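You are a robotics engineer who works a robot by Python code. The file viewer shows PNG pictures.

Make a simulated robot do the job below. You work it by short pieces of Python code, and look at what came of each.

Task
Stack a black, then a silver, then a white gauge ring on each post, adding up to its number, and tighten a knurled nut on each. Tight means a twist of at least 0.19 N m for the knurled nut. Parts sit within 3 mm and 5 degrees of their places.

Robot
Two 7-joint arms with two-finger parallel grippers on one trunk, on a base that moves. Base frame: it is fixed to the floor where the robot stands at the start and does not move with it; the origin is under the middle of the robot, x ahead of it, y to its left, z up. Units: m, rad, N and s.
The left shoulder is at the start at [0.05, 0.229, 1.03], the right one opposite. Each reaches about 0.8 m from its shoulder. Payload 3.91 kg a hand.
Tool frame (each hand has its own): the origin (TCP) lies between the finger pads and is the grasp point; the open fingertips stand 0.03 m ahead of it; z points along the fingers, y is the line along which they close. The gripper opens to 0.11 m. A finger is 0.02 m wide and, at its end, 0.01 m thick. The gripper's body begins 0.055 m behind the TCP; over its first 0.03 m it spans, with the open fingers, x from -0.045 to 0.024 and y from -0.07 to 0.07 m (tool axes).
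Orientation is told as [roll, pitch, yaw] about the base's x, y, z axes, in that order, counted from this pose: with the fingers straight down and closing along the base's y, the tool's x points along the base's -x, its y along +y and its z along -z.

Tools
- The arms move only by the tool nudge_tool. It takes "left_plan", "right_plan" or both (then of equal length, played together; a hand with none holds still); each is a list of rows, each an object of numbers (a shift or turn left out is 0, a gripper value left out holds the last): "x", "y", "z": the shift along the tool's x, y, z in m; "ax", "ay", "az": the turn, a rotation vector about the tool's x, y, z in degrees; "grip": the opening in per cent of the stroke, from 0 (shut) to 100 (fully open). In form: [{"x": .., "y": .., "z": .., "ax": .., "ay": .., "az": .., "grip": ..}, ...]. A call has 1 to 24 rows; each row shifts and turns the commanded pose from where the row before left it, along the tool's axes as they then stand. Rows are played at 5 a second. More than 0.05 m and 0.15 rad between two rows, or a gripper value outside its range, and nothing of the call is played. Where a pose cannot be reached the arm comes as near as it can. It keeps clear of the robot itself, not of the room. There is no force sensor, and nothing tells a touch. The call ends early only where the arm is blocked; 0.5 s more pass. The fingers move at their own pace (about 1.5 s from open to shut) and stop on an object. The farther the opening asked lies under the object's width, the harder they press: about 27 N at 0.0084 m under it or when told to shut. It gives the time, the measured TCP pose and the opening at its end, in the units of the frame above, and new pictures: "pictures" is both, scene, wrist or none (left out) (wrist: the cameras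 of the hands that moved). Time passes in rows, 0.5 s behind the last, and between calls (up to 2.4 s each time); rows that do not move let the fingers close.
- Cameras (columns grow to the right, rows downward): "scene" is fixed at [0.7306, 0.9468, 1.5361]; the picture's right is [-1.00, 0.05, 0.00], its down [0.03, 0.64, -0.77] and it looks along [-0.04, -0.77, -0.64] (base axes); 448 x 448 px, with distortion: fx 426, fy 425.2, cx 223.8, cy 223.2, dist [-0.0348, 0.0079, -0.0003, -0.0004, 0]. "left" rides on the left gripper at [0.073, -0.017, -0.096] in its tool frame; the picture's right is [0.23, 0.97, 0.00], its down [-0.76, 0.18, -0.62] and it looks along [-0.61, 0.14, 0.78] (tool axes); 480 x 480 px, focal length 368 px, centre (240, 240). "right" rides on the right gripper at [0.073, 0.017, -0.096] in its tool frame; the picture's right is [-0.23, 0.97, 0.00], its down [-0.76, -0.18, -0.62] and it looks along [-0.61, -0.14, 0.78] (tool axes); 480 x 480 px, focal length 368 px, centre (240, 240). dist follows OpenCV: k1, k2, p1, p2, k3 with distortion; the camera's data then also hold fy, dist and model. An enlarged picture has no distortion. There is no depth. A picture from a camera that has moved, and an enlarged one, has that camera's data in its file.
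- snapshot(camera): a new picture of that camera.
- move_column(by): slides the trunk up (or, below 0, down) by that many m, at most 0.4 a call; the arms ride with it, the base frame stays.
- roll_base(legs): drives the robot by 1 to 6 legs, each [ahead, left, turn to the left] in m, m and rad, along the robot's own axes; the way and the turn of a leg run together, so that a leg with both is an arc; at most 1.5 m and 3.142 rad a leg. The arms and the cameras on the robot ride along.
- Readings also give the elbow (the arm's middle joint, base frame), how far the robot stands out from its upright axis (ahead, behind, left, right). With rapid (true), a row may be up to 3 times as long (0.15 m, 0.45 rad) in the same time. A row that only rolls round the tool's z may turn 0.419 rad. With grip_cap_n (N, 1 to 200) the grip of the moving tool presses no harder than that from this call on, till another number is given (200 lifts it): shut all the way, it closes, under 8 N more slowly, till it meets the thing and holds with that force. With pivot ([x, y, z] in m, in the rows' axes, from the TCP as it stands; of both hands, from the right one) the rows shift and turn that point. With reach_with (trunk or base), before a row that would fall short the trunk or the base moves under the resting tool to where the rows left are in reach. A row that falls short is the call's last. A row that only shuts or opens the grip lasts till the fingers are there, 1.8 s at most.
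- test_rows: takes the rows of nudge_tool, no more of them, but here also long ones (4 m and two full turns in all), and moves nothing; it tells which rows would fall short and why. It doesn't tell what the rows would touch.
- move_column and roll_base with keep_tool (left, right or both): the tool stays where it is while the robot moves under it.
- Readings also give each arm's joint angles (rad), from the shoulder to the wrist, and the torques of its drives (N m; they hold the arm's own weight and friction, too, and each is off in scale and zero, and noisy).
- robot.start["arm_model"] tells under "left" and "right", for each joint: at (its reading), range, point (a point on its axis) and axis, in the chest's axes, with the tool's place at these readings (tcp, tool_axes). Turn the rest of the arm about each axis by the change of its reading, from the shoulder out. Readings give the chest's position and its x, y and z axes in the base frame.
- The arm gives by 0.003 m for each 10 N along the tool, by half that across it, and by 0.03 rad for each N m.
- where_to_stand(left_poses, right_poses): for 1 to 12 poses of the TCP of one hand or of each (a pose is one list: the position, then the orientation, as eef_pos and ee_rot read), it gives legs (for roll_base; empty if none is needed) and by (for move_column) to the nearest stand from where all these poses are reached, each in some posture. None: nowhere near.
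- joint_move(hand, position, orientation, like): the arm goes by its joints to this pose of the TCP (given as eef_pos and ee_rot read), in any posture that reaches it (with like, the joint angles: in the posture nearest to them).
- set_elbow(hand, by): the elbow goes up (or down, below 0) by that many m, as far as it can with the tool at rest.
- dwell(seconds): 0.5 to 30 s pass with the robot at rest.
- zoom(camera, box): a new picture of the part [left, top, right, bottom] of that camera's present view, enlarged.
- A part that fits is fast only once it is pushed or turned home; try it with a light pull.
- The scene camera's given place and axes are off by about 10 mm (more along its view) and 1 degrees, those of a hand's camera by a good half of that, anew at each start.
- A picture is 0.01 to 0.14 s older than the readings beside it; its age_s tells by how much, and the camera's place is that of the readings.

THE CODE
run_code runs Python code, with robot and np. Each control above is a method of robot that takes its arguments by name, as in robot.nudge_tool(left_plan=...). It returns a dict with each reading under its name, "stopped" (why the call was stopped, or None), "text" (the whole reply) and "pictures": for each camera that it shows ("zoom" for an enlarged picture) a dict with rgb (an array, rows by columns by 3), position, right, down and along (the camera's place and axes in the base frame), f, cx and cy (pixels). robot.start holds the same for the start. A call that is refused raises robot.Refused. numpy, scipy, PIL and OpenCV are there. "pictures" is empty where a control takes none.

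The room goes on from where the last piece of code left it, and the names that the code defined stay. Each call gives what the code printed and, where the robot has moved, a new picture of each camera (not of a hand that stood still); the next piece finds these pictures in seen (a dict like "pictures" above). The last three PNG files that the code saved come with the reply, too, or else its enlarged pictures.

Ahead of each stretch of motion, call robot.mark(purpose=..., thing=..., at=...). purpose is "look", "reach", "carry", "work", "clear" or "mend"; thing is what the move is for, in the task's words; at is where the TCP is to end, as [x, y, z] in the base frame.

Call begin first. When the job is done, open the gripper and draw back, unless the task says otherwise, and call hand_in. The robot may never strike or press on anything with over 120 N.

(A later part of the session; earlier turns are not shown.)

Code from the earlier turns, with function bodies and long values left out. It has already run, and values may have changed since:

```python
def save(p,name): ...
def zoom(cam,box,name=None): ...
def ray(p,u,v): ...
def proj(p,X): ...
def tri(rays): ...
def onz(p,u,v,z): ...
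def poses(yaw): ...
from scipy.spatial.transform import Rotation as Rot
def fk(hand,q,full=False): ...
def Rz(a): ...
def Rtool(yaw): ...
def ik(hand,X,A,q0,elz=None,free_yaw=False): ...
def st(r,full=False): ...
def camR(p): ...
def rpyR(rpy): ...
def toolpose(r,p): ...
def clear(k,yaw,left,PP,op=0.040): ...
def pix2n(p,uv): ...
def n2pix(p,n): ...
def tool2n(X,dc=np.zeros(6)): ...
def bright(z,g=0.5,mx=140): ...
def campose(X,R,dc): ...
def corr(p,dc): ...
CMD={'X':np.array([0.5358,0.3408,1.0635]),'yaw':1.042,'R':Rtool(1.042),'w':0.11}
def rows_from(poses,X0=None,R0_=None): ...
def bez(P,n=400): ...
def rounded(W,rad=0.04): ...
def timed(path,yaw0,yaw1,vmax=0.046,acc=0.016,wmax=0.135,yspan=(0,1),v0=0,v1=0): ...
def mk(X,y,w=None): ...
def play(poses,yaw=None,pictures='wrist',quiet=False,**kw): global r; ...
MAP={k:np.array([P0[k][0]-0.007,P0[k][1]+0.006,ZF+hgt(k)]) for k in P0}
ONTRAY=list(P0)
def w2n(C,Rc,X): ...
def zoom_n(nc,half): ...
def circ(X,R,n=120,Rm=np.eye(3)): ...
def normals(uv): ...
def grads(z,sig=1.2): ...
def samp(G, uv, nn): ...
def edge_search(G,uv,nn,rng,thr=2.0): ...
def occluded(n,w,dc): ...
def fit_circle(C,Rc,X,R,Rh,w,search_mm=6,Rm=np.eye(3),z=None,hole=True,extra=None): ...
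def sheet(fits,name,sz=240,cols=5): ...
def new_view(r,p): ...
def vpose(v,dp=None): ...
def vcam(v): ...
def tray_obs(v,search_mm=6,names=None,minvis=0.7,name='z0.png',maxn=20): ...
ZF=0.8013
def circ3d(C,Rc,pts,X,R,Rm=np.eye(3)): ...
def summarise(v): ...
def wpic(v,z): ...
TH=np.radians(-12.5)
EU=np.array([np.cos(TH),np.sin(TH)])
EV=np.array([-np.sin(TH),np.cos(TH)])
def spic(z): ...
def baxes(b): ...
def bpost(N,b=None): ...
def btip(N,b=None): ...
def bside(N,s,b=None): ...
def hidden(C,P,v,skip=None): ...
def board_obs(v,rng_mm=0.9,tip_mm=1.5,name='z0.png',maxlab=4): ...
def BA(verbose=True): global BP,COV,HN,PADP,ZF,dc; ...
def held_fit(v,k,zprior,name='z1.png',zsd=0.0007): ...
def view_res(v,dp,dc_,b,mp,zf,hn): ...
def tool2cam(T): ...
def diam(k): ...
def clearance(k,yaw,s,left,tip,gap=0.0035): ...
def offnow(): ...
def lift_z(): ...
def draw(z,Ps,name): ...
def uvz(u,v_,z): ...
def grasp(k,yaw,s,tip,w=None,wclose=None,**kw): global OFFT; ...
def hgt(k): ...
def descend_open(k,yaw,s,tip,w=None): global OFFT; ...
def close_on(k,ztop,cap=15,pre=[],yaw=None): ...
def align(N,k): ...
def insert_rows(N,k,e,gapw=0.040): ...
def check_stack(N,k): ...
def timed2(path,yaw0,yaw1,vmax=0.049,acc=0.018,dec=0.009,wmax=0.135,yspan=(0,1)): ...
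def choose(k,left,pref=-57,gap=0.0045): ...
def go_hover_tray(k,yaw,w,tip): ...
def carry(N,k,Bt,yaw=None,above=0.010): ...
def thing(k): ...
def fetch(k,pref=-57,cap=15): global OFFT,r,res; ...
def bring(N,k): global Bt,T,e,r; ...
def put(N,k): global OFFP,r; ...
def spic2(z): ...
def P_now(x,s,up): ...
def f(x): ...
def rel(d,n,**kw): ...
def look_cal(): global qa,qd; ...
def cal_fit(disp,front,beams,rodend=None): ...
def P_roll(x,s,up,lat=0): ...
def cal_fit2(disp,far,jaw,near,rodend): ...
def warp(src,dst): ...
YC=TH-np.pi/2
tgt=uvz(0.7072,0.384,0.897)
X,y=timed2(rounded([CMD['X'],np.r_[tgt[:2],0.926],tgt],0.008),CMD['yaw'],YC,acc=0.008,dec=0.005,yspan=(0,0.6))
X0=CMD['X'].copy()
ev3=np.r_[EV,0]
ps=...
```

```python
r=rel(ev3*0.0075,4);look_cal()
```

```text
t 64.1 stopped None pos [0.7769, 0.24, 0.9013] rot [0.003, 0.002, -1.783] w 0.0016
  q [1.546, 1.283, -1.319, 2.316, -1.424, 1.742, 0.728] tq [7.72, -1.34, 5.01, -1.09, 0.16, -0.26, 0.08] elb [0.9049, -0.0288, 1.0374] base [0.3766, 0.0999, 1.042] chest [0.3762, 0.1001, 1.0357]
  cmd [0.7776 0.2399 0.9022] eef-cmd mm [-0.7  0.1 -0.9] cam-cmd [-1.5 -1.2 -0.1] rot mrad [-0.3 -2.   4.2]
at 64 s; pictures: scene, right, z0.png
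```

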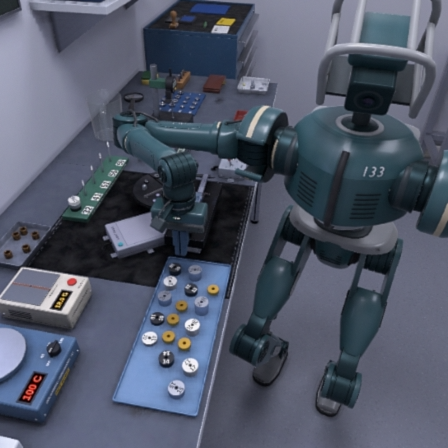

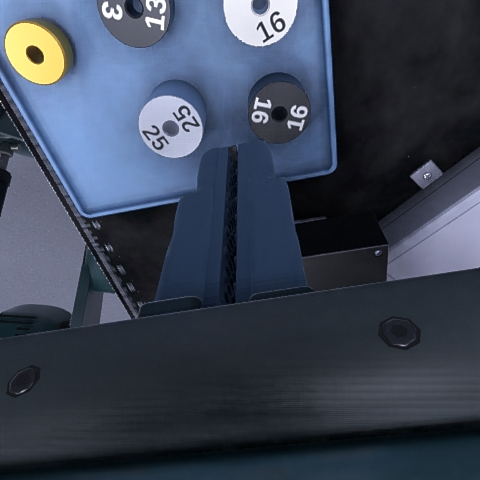

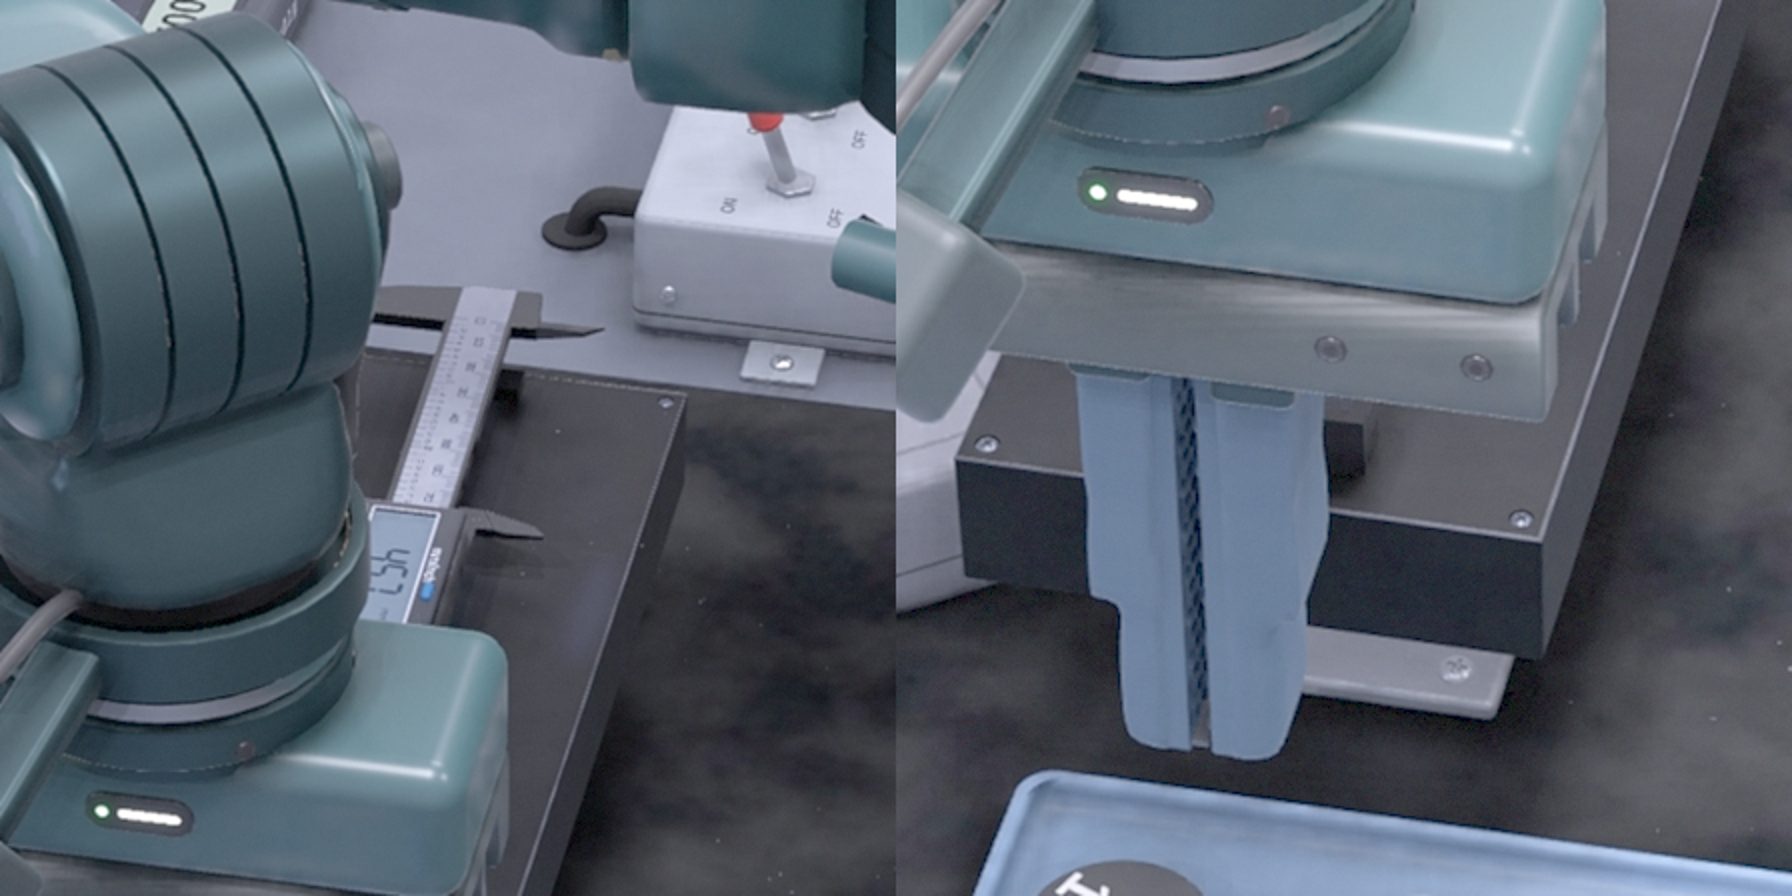

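```python
X0=CMD['X'].copy();eu3=np.r_[EU,0]
ps=[(X0+ev3*b_+eu3*a_,CMD['R'],None) for a_,b_ in[(0.0008,-0.001),(0.0018,-0.0008),(0.0018,0.0015),(0.0018,0.004),(0.0018,0.006)]]
r=play(ps);look_cal()
```

```text
t 65.5 stopped None pos [0.781, 0.2456, 0.902] rot [0.003, 0.004, -1.788] w 0.0016
  q [1.543, 1.267, -1.321, 2.292, -1.433, 1.742, 0.719] tq [7.9, -1.07, 5.03, -1.09, 0.1, 0.02, -0.02] elb [0.9051, -0.0219, 1.0367] base [0.3766, 0.0999, 1.042] chest [0.3761, 0.1002, 1.0356]
  cmd [0.7806 0.2454 0.9022] eef-cmd mm [ 0.4  0.2 -0.2] cam-cmd [-0.5  0.  -0.6] rot mrad [ 2.2 -2.4  4.2]
at 65 s; pictures: scene, right, z0.png
```

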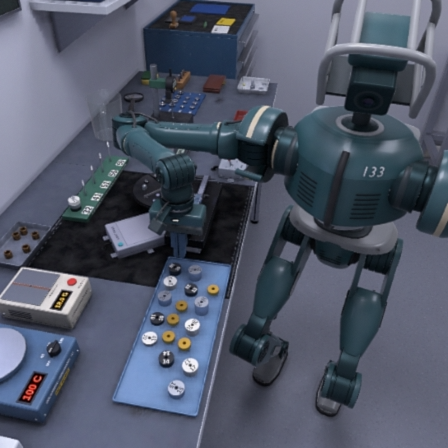

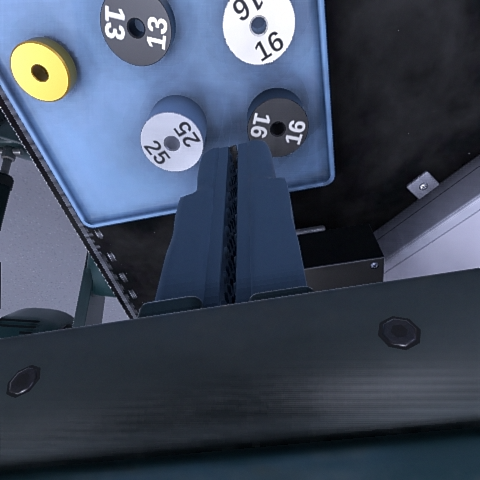

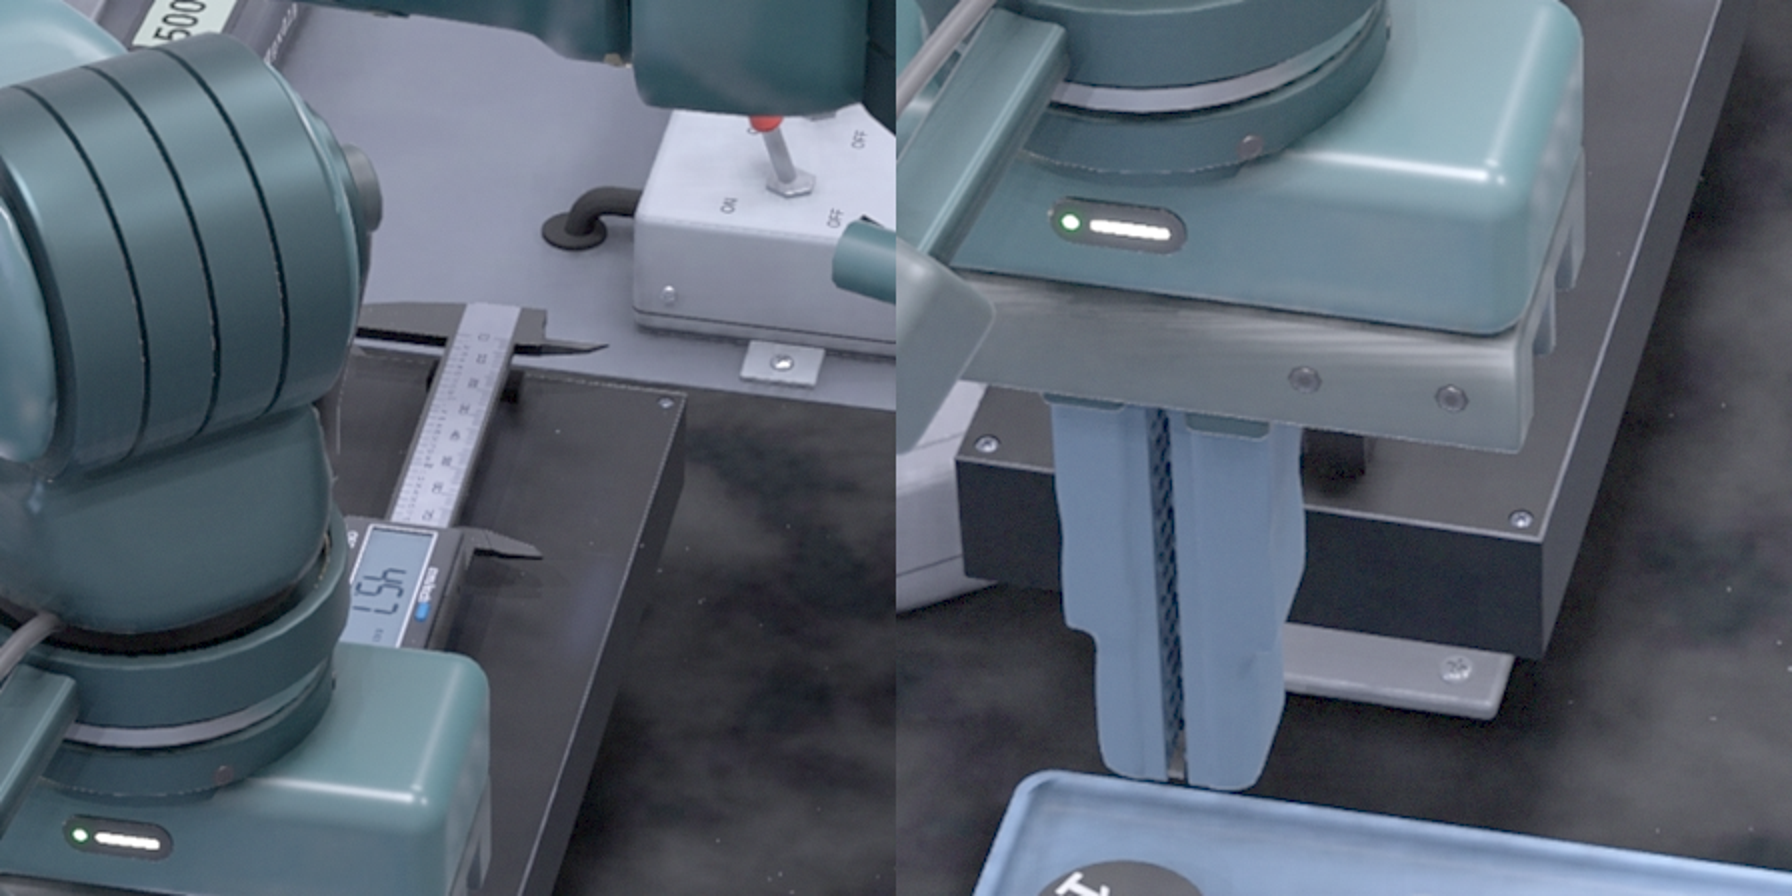

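```python
r=rel(ev3*0.003,2);look_cal()
```

```text
t 66.1 stopped None pos [0.7804, 0.2471, 0.9026] rot [0.001, 0.004, -1.786] w 0.0016
  q [1.541, 1.258, -1.321, 2.285, -1.435, 1.744, 0.721] tq [8.18, -1.21, 5.09, -1.06, 0.1, -0.07, 0.03] elb [0.9045, -0.0232, 1.037] base [0.3766, 0.0999, 1.042] chest [0.3761, 0.1002, 1.0356]
  cmd [0.7813 0.2483 0.9022] eef-cmd mm [-0.9 -1.2  0.4] cam-cmd [-0.9 -0.5 -1.6] rot mrad [ 0.3 -2.4  2.3]
at 66 s; pictures: scene, z0.png
```

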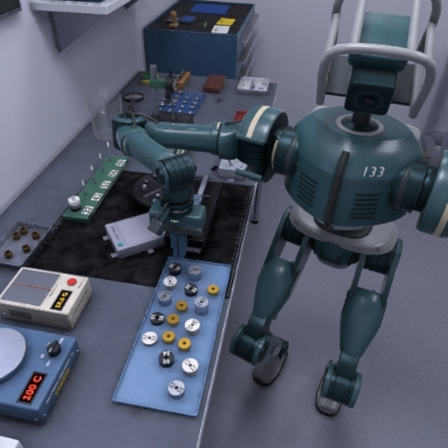

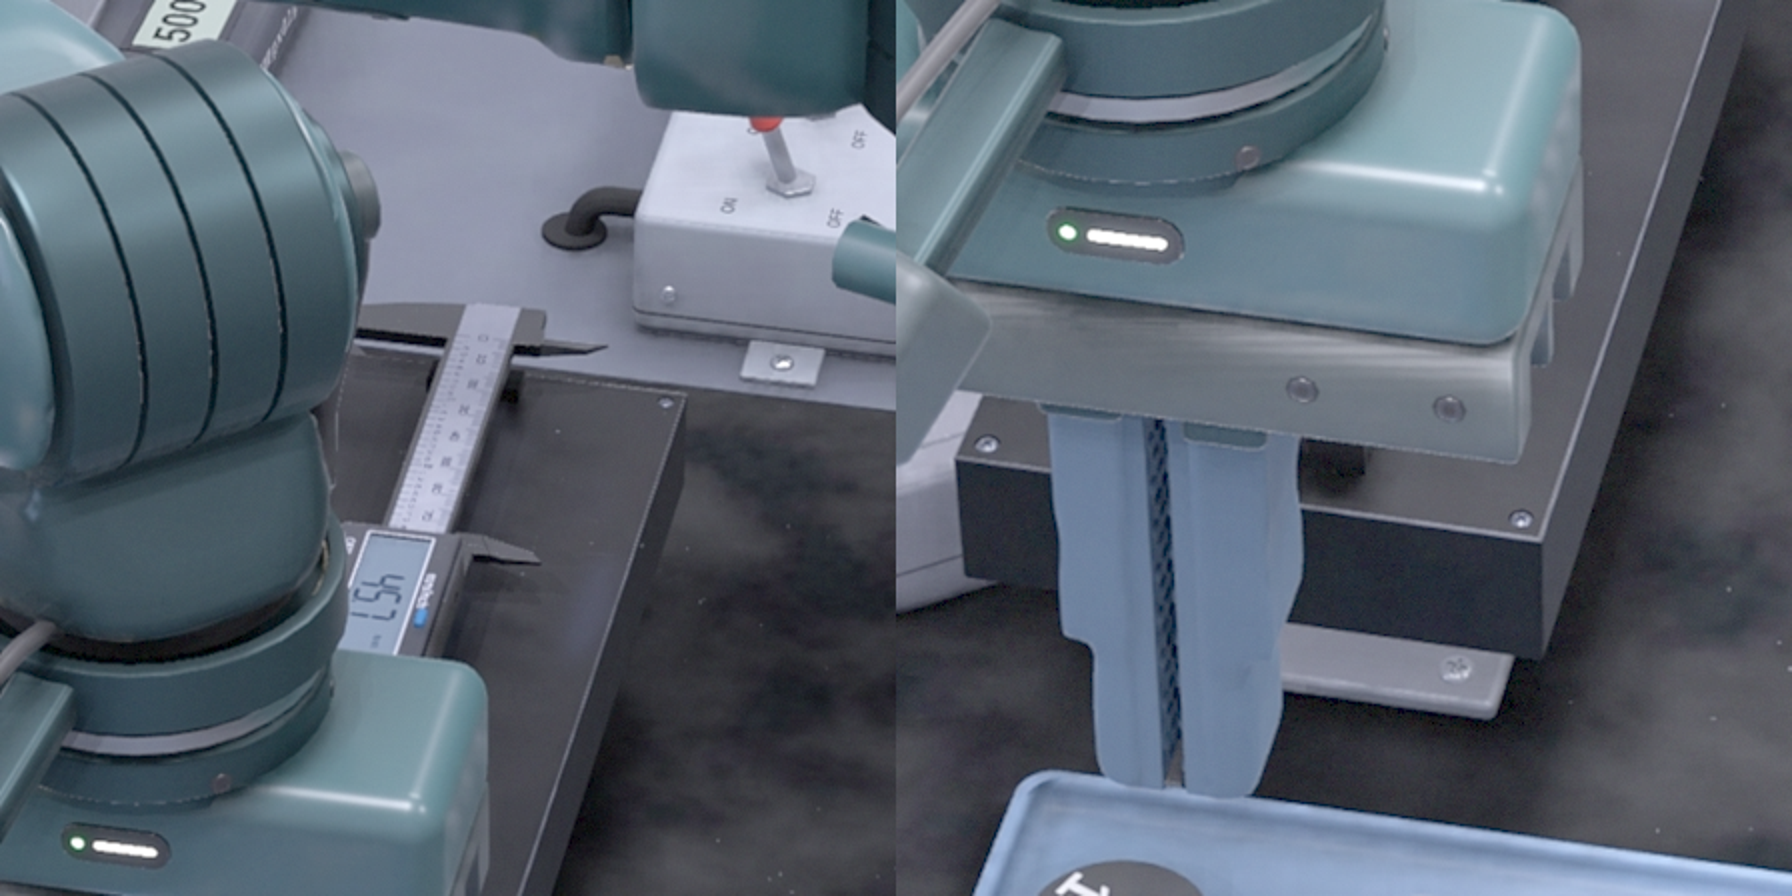

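```python
r=rel(np.array([0,0,0.004])+eu3*0.0006,4);look_cal()
```

```text
t 67.0 stopped None pos [0.7819, 0.249, 0.907] rot [0.004, 0.005, -1.785] w 0.0016
  q [1.55, 1.258, -1.312, 2.279, -1.426, 1.751, 0.719] tq [8.78, -1.12, 5.06, -0.9, 0.31, 0.19, -0.01] elb [0.9045, -0.0232, 1.037] base [0.3766, 0.0999, 1.042] chest [0.3761, 0.1002, 1.0356]
  cmd [0.7818 0.2482 0.9062] eef-cmd mm [0.1 0.8 0.8] cam-cmd [-0.5 -0.2 -1.4] rot mrad [ 3.6 -2.3  2.2]
at 67 s; pictures: scene, right, z0.png
```

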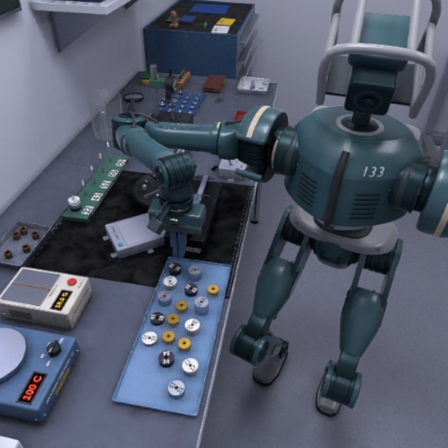

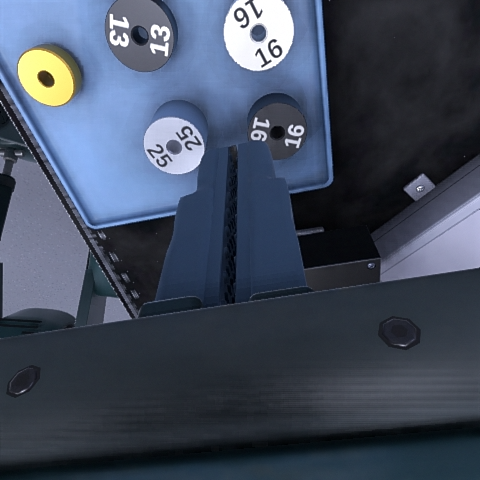

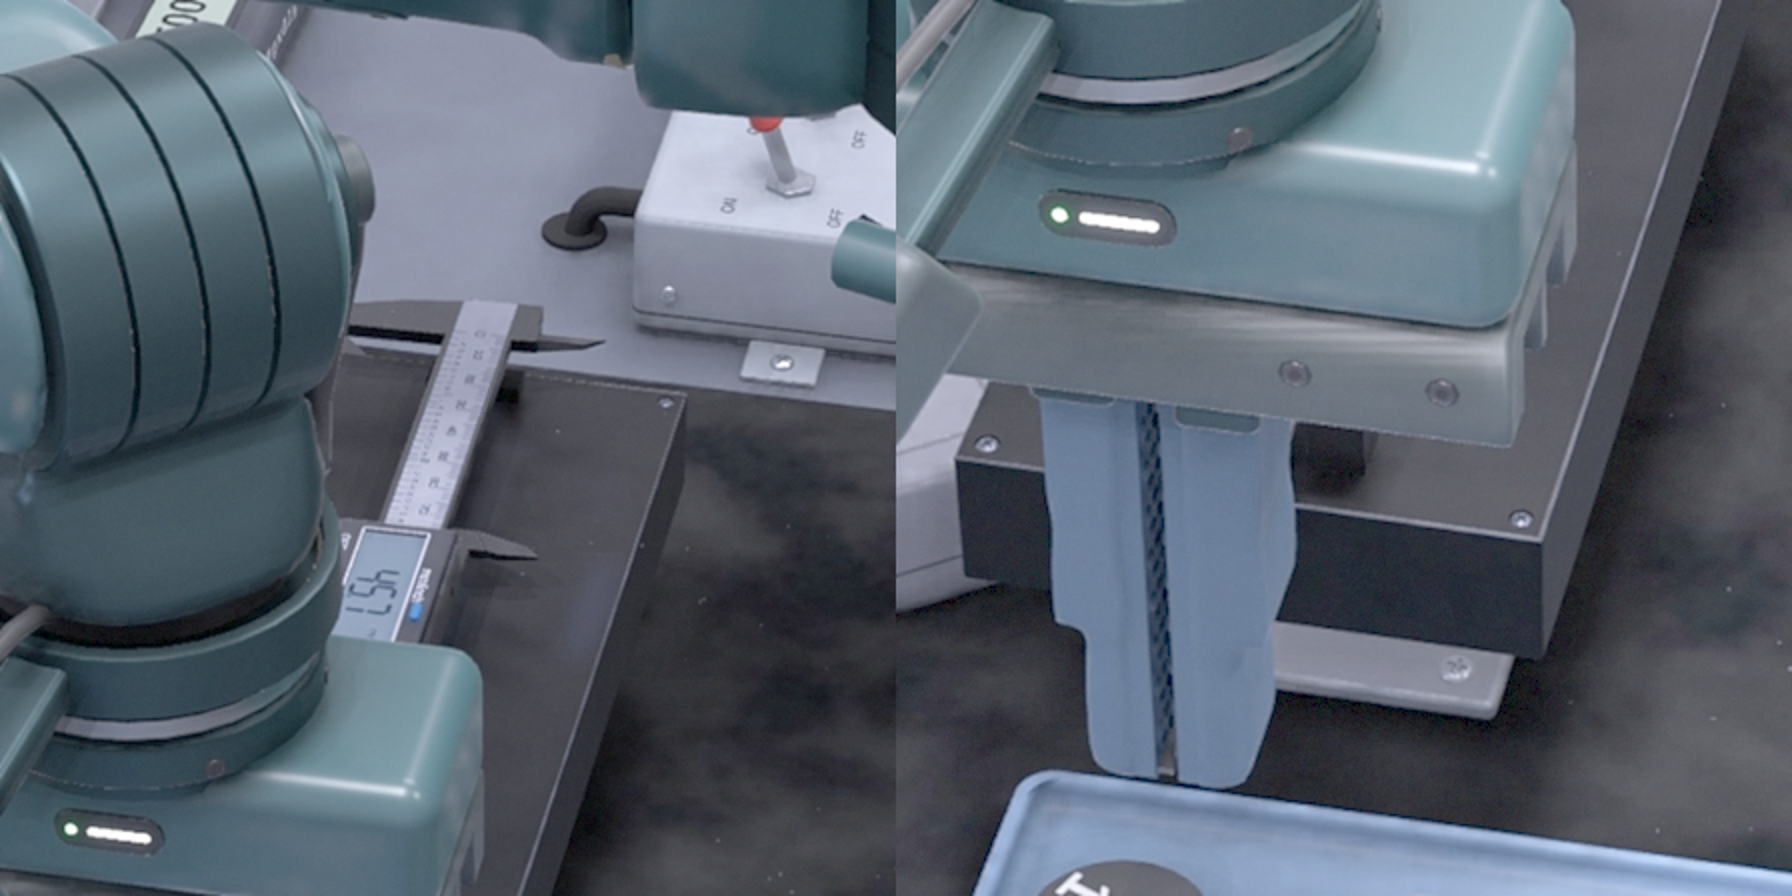

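```python
X0=CMD['X'].copy();pv=uvz(0.7085,0.340,X0[2]);y0=CMD['yaw']
ps=[(pv+Rz(-0.024*f_)@(X0-pv)-eu3*0.0006*f_+[0,0,-0.002*f_],Rtool(y0-0.024*f_),None) for f_ in (0.25,0.5,0.75,1)]
r=play(ps,y0-0.024);look_cal()
```

```text
t 68.0 stopped None pos [0.782, 0.2482, 0.9047] rot [0.003, 0.005, -1.81] w 0.0016
  q [1.546, 1.262, -1.314, 2.279, -1.429, 1.749, 0.74] tq [7.9, -0.2, 5.15, -0.41, 0.17, 0.03, 0.03] elb [0.9049, -0.0207, 1.0382] base [0.3766, 0.0999, 1.042] chest [0.3761, 0.1003, 1.0356]
  cmd [0.7829 0.2479 0.9042] eef-cmd mm [-0.9  0.3  0.5] cam-cmd [-2.  -1.1 -0.1] rot mrad [ 1.4 -4.9  0.2]
at 68 s; pictures: scene, z0.png
```

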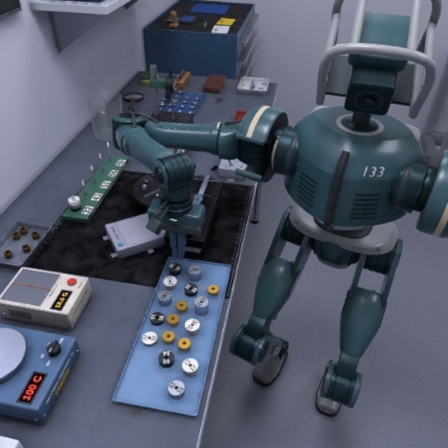

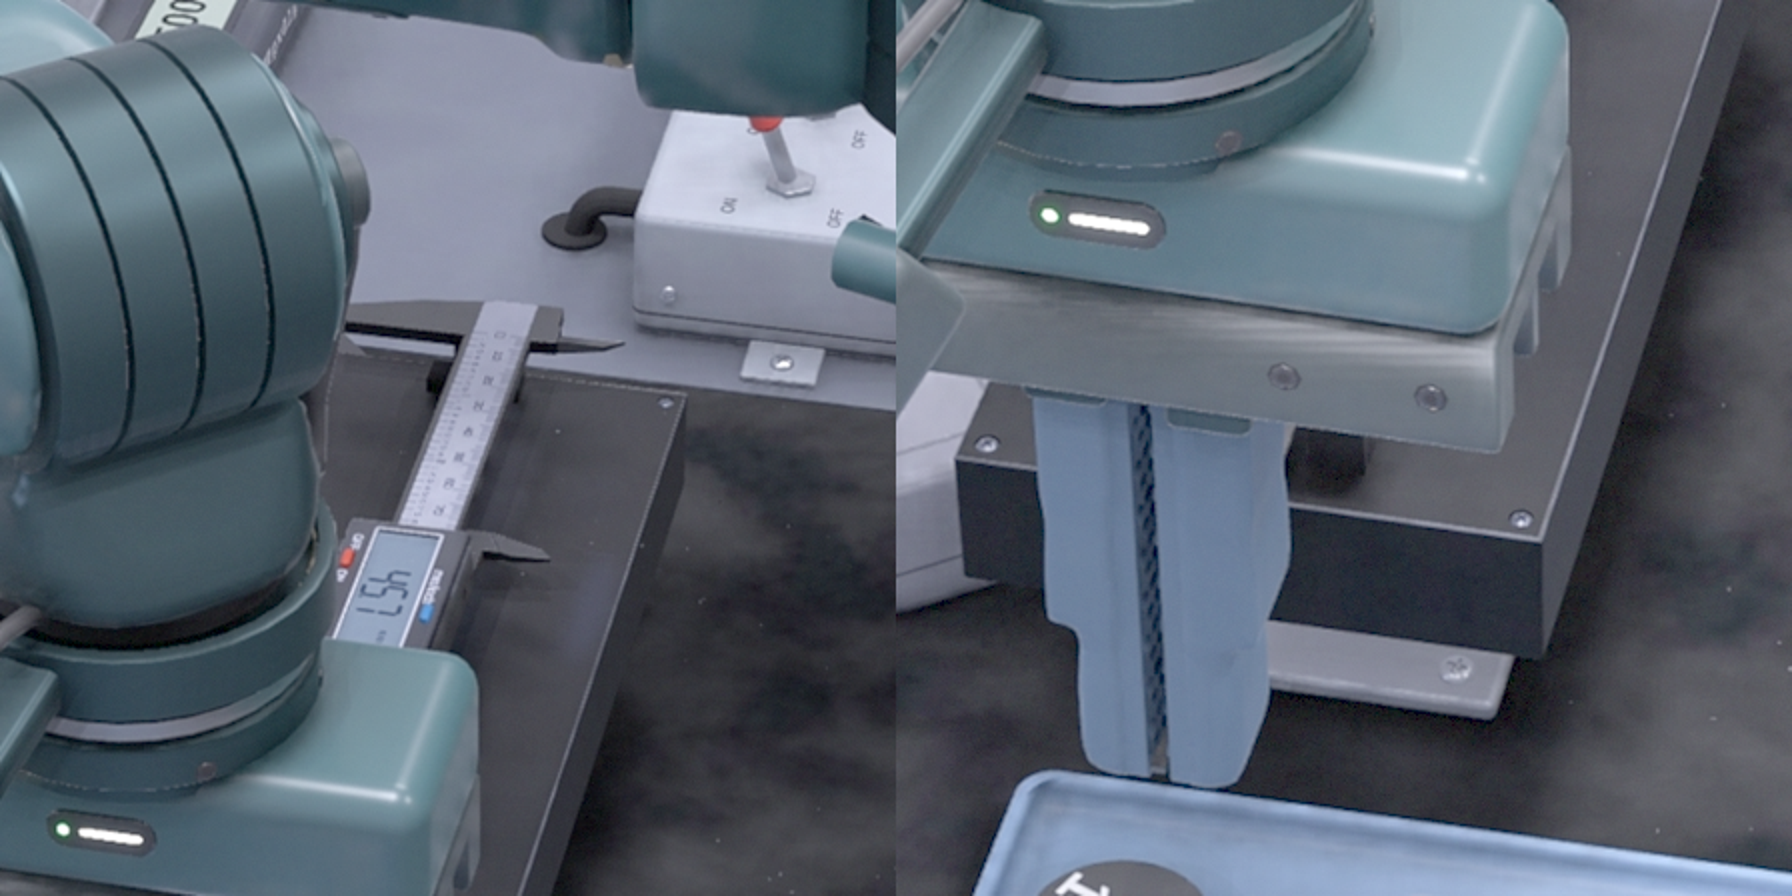

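```python
X0=CMD['X'].copy();y0=CMD['yaw']+0.004
ps=[(X0+ev3*b_+[0,0,dz],Rtool(y0),None) for b_,dz in[(-0.0005,0.003),(-0.0005,0.007),(0,0.010),(0.0015,0.010),(0.003,0.010),(0.004,0.010)]]
r=play(ps,y0);look_cal()
```

```text
t 69.4 stopped None pos [0.7837, 0.2515, 0.915] rot [0.003, 0.005, -1.81] w 0.0016
  q [1.562, 1.244, -1.3, 2.258, -1.41, 1.773, 0.74] tq [8.18, -0.33, 4.99, -0.93, 0.24, 0.12, -0.04] elb [0.9038, -0.0159, 1.0399] base [0.3766, 0.0999, 1.042] chest [0.3761, 0.1002, 1.0356]
  cmd [0.7838 0.2518 0.9142] eef-cmd mm [-0.1 -0.3  0.8] cam-cmd [ 0.3 -1.5 -0.5] rot mrad [ 2.3 -4.  -3.3]
at 69 s; pictures: scene, right, z0.png
```

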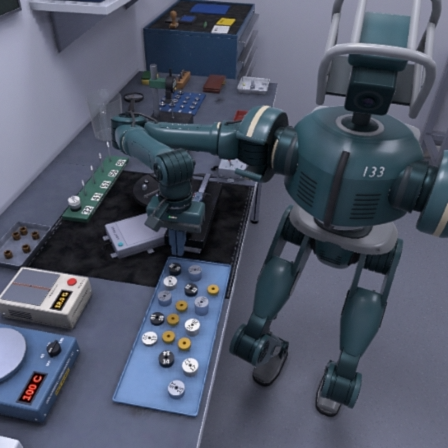

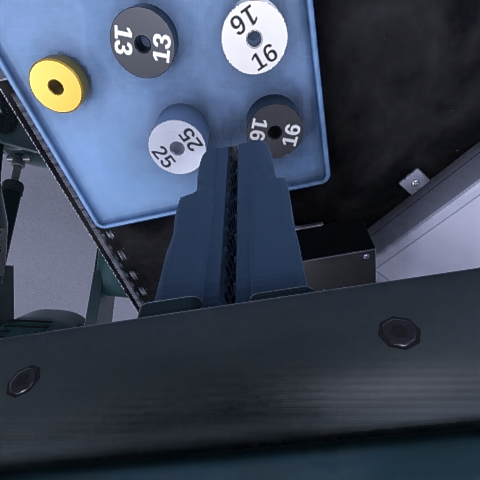

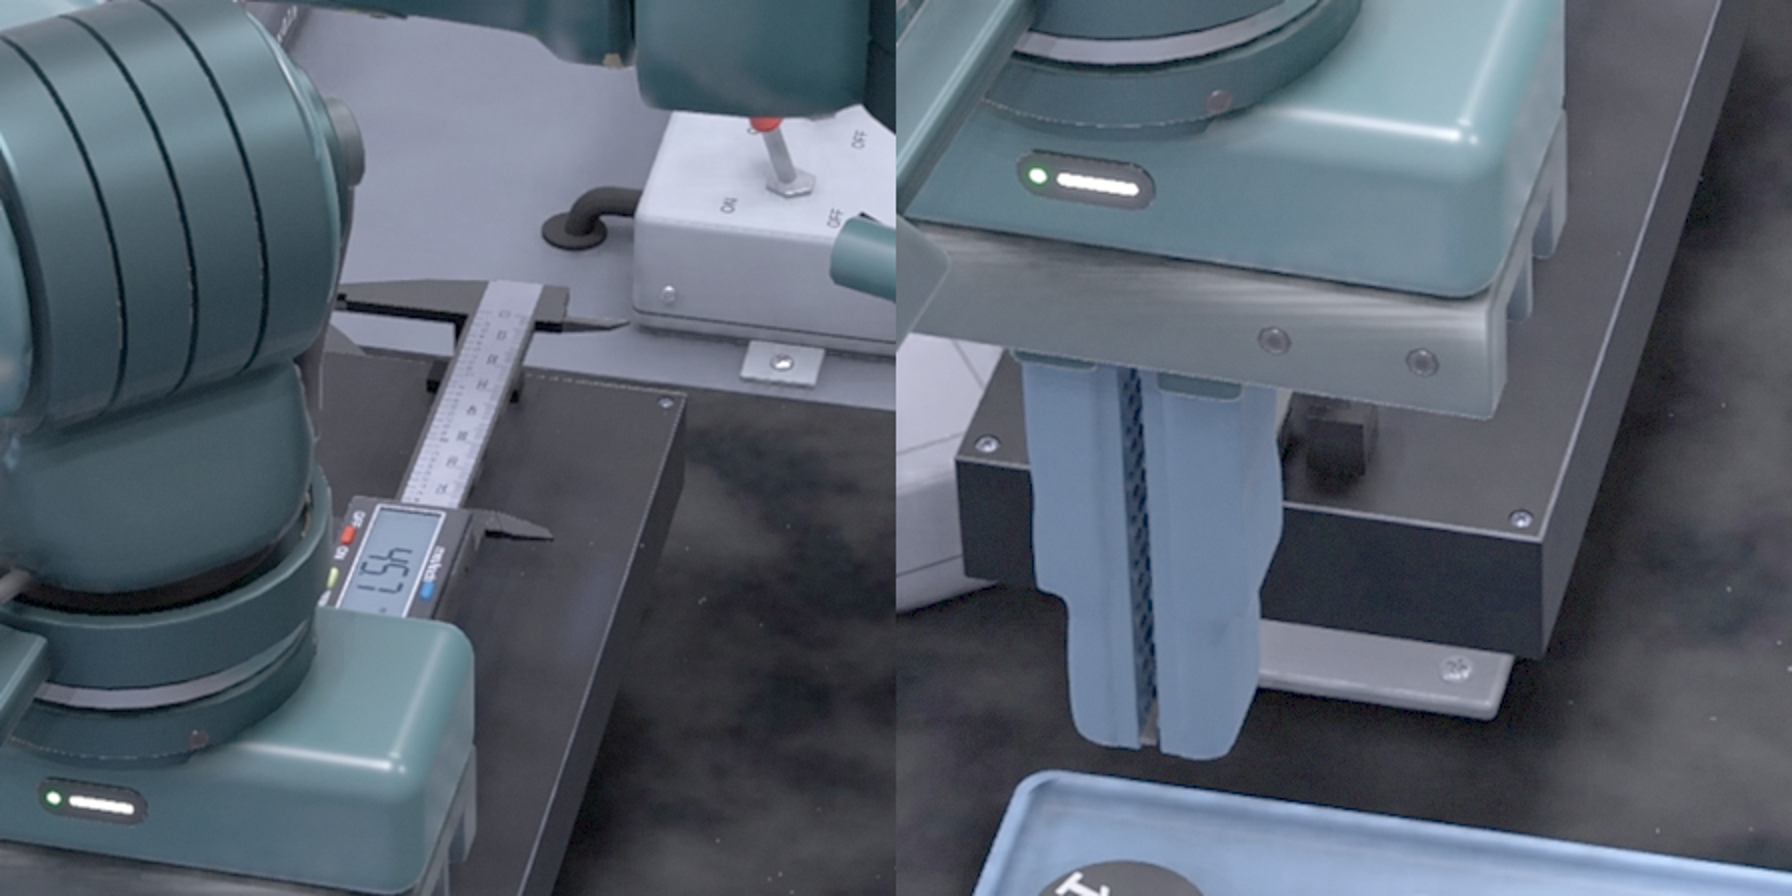

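```python
X0=CMD['X'].copy();R1=CMD['R'].copy();pv=X0+R1[:,2]*0.024
def pose_at(dv,dz,th):
    Rr=Rot.from_rotvec(eu3*th).as_matrix();return (pv+ev3*dv+[0,0,dz]+Rr@(X0-pv),Rr@R1,None)
ps=[pose_at(0,0,0.017),pose_at(0,0,0.034),pose_at(0,-0.001,0.048),pose_at(-0.003,-0.001,0.048),pose_at(-0.007,-0.001,0.048),pose_at(-0.011,-0.001,0.048)]
r=play(ps);look_cal()
```

```text
t 70.9 stopped None pos [0.7809, 0.2406, 0.9137] rot [0.001, 0.048, -1.813] w 0.0016
  q [1.555, 1.306, -1.285, 2.323, -1.419, 1.737, 0.74] tq [7.48, -0.29, 4.83, -0.65, 0.36, 0.13, -0.02] elb [0.9039, -0.0326, 1.0395] base [0.3766, 0.1, 1.042] chest [0.3761, 0.1002, 1.0356]
  cmd [0.7812 0.2399 0.9132] eef-cmd mm [-0.3  0.7  0.5] cam-cmd [-0.9  0.5 -1.3] rot mrad [-2.5 -1.  -3.9]
at 71 s; pictures: scene, right, z0.png
```

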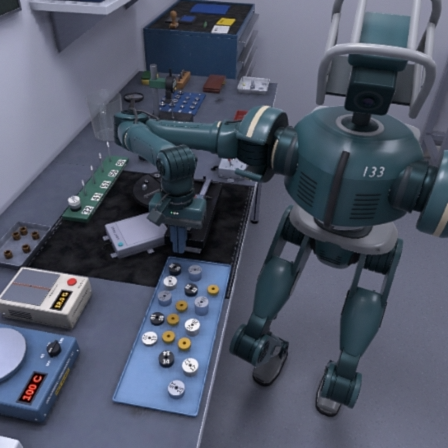

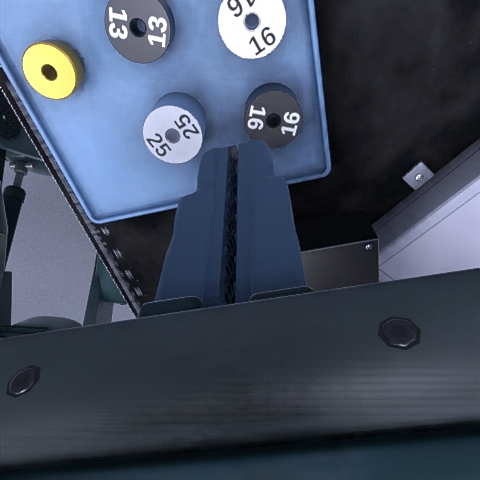

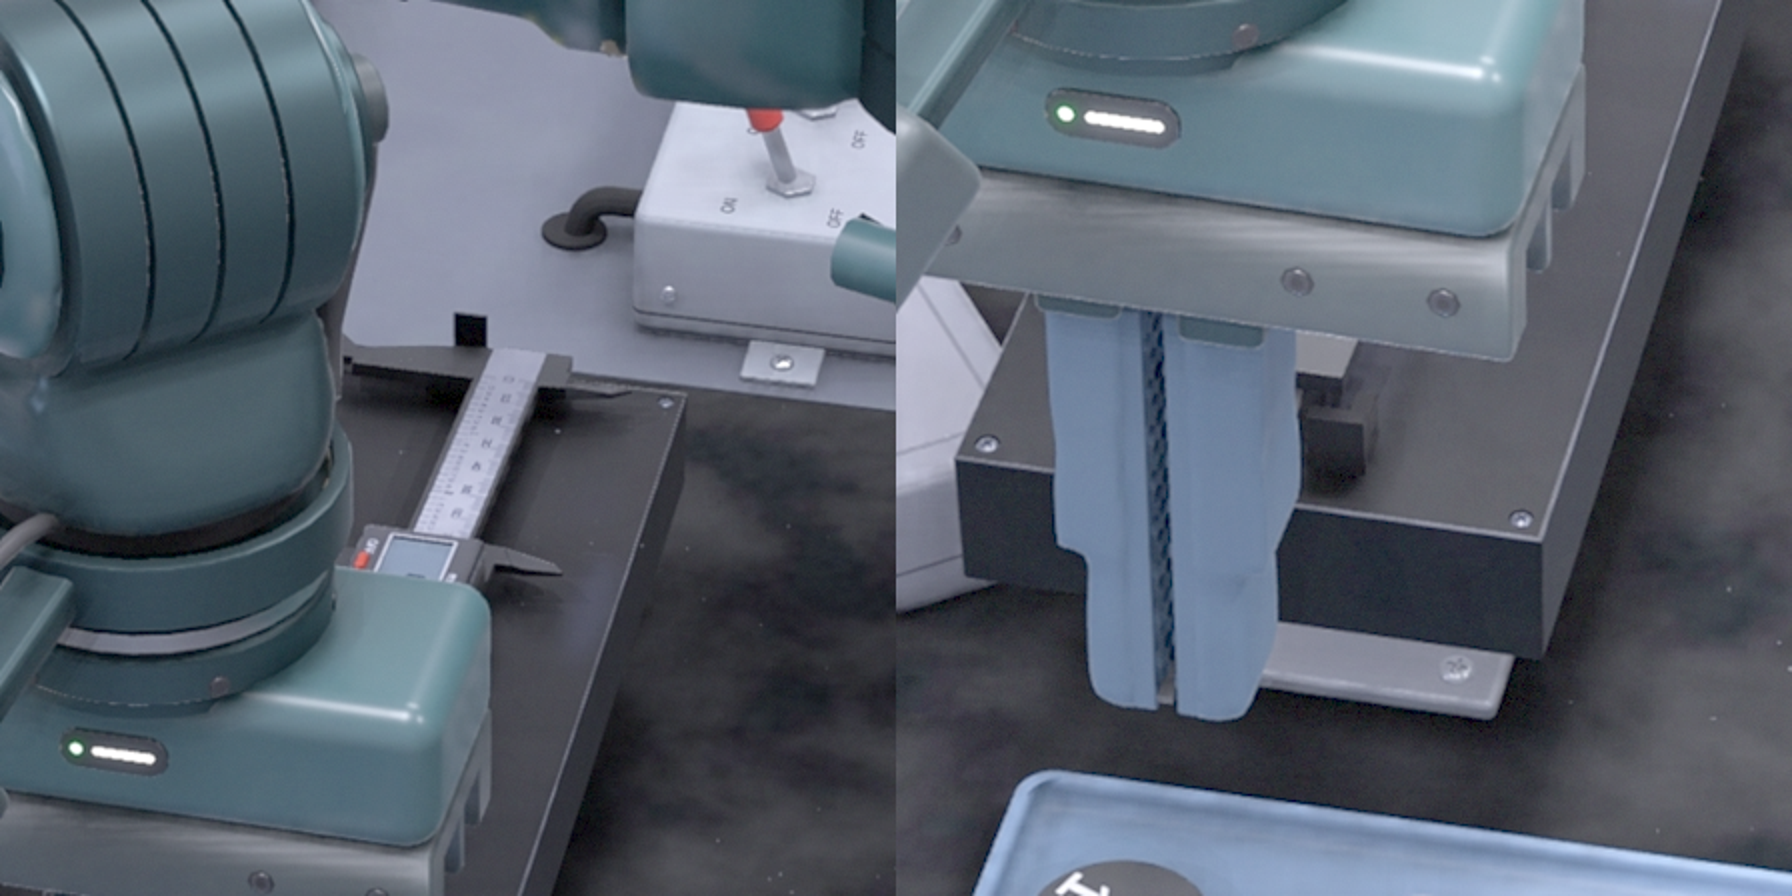

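```python
pc=uvz(0.7085,0.340,0.88)
def pose2(dv,dz,th,dy):
    X_,R_,_=pose_at(dv,dz,th);return (pc+Rz(dy)@(X_-pc),Rz(dy)@R_,None)
ps=[pose2(-0.016,-0.001,0.048,0.006),pose2(-0.023,-0.001,0.050,0.012),pose2(-0.030,-0.001,0.052,0.012),pose2(-0.036,-0.003,0.046,0.012),pose2(-0.039,-0.006,0.036,0.012),pose2(-0.0398,-0.009,0.026,0.012),pose2(-0.0398,-0.0105,0.021,0.012)]
r=play(ps);look_cal()
```

```text
t 72.7 stopped None pos [0.7749, 0.2116, 0.903] rot [0.002, 0.023, -1.799] w 0.0019
  q [1.529, 1.393, -1.281, 2.407, -1.407, 1.724, 0.721] tq [6.52, 0.19, 4.44, -1.23, -0.21, 0.17, -0.05] elb [0.8965, -0.0616, 1.034] base [0.3766, 0.0999, 1.042] chest [0.3758, 0.1003, 1.0357]
  cmd [0.7747 0.2125 0.9037] eef-cmd mm [ 0.2 -0.9 -0.7] cam-cmd [-1.5 -0.2 -0.4] rot mrad [ 3.1 -1.5 -1.9]
at 73 s; pictures: scene, right, z0.png
```

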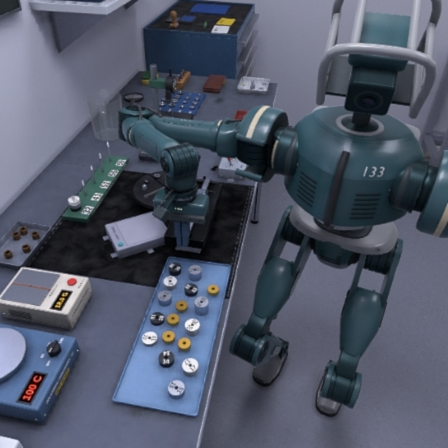

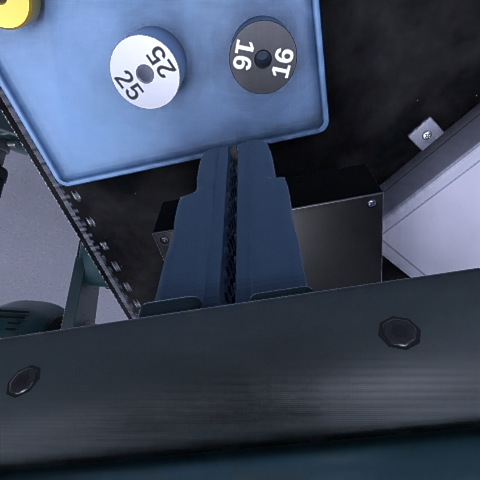

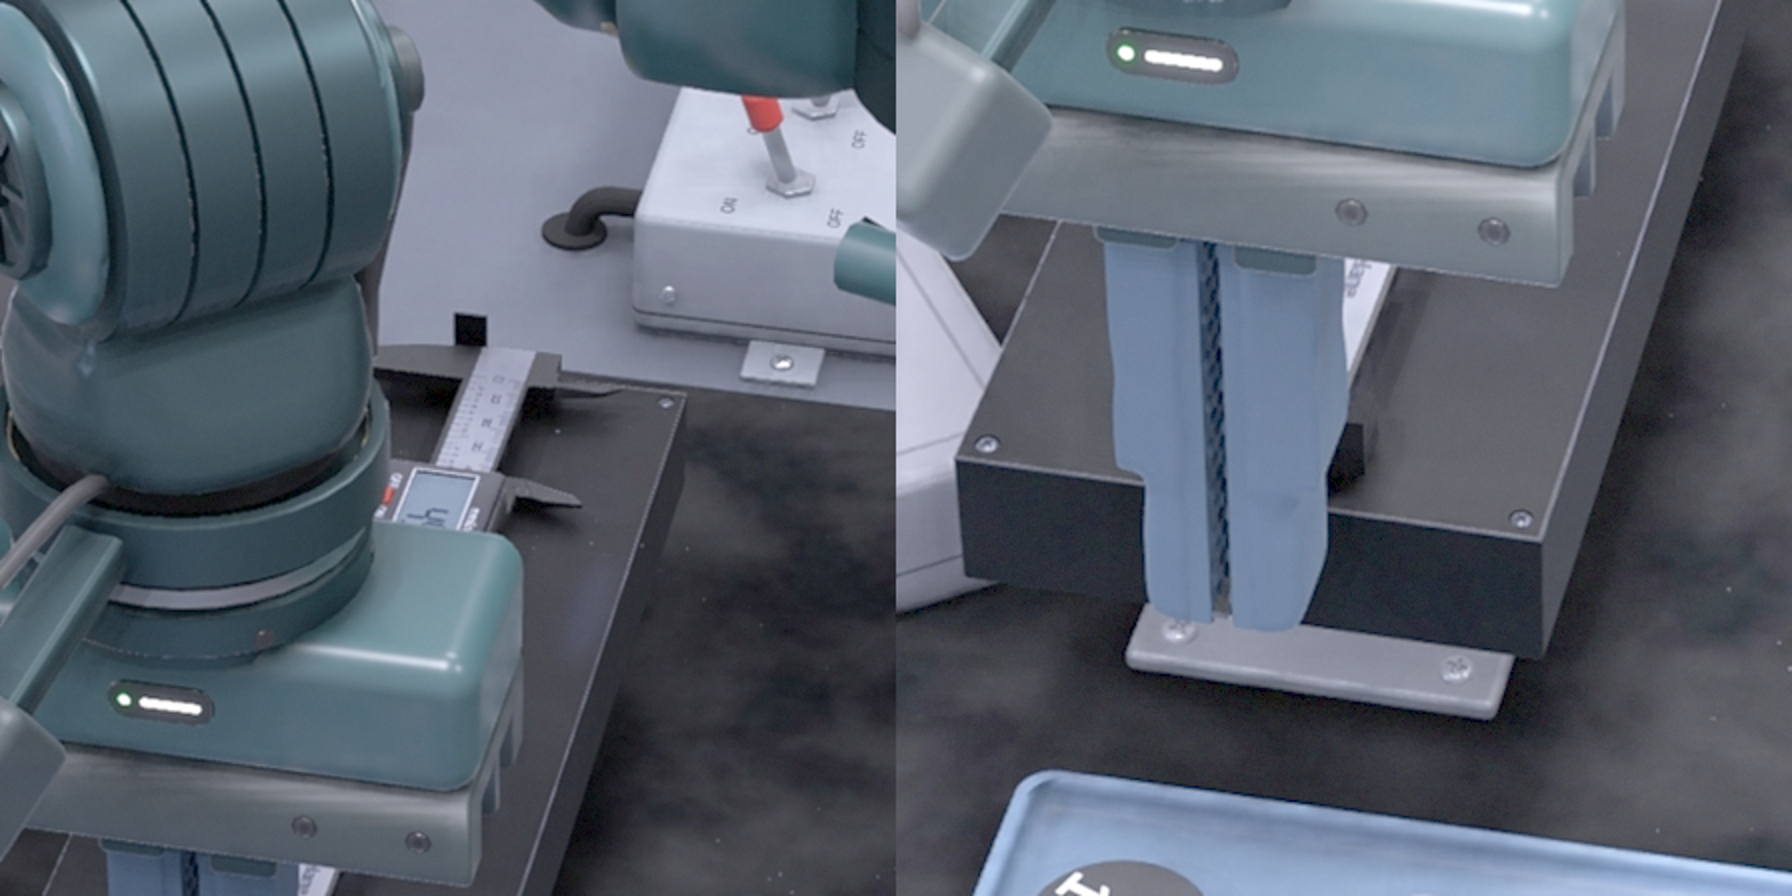

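```python
print([(yw,round(clearance('B16',np.radians(yw),0,ONTRAY,0.008,0.004)*1000,1)) for yw in range(-166,-136,3)])
k='B16';YB=np.radians(-151)
robot.mark(purpose='reach',thing=thing(k),at=[float(MAP[k][0]),float(MAP[k][1]),float(ZF+0.038)])
OFFT=np.array([-0.0005,-0.0002,-0.0002])
X0=CMD['X'].copy();tgt=np.r_[MAP[k][:2]-OFFT[:2],0.926];CMD['yaw']=-1.797
ps=[(X0,CMD['R'],0.014),(X0+[0,0,0.006],Rot.from_rotvec(eu3*0.01).as_matrix()@Rtool(CMD['yaw']),None),(X0+[0,0,0.018],Rtool(CMD['yaw']),None)]
X,y=timed2(bez([ps[-1][0],X0+[0,0,0.026],tgt]),CMD['yaw'],YB,acc=0.01,dec=0.006,wmax=0.145)
ps+=mk(X,y,0.038)
r=play(ps,y[-1],grip_cap_n=15);look_cal()
v=new_view(r,r['pictures']['right']);tray_obs(v,3,minvis=0.6,name='z1.png',maxn=5);BA();print(offnow())
```

```text
[(-166, np.float64(-0.8)), (-163, np.float64(-0.1)), (-160, np.float64(0.9)), (-157, np.float64(2.0)), (-154, np.float64(3.2)), (-151, np.float64(4.6)), (-148, np.float64(6.1)), (-145, np.float64(7.0)), (-142, np.float64(6.0)), (-139, np.float64(5.3))]
t 75.3 stopped None pos [0.7962, 0.2324, 0.9269] rot [0.002, 0.004, -2.639] w 0.0376
  q [1.644, 1.321, -1.333, 2.265, -1.36, 1.794, 1.508] tq [7.71, -1.31, 5.1, -1.07, 0.16, 0.12, 0.0] elb [0.9003, -0.0405, 1.0457] base [0.3766, 0.0999, 1.042] chest [0.3757, 0.1007, 1.0336]
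  cmd [0.7957 0.2328 0.926 ] eef-cmd mm [ 0.5 -0.4  0.9] cam-cmd [-0.8 -0.7 -1.1] rot mrad [-0.2 -1.2 -5.4]
W16 117 0.021 [0.8044 0.2765 0.8193] [ 0.3 -0.5  0.3]
B16 118 0.018 [0.7951 0.2321 0.8191] [-0.2 -0.5  0.1]
B13 94 0.048 [0.7555 0.2983 0.8136] [-1.2  0.7 -2.4]
N2 83 0.02 [0.777  0.3462 0.8162] [ 0.6  2.9 -1.1]
N1 102 0.024 [0.7066 0.3019 0.8162] [-0.6  3.  -1.1]
chi2 113.4 n 462 dc [-10.32  -2.37   3.41  -3.2    3.09  -9.26] sd [0.21 0.15 0.33 0.68 1.   0.85] ZF 0.803 0.0004 HN 0.0143
 BP [1075.89   -4.69 -221.64  815.19   64.07  -34.06   22.07   34.09   12.04   -0.05] sd [0.2  0.31 1.01 0.69 0.23 0.13 0.08 0.12 0.29 0.1 ] last dp [-0.11  0.25 -0.46  0.05 -0.03  0.63]
[-0.00029752 -0.00030799 -0.00054861]
at 75 s; pictures: scene, right, z0.png, z1.png
```

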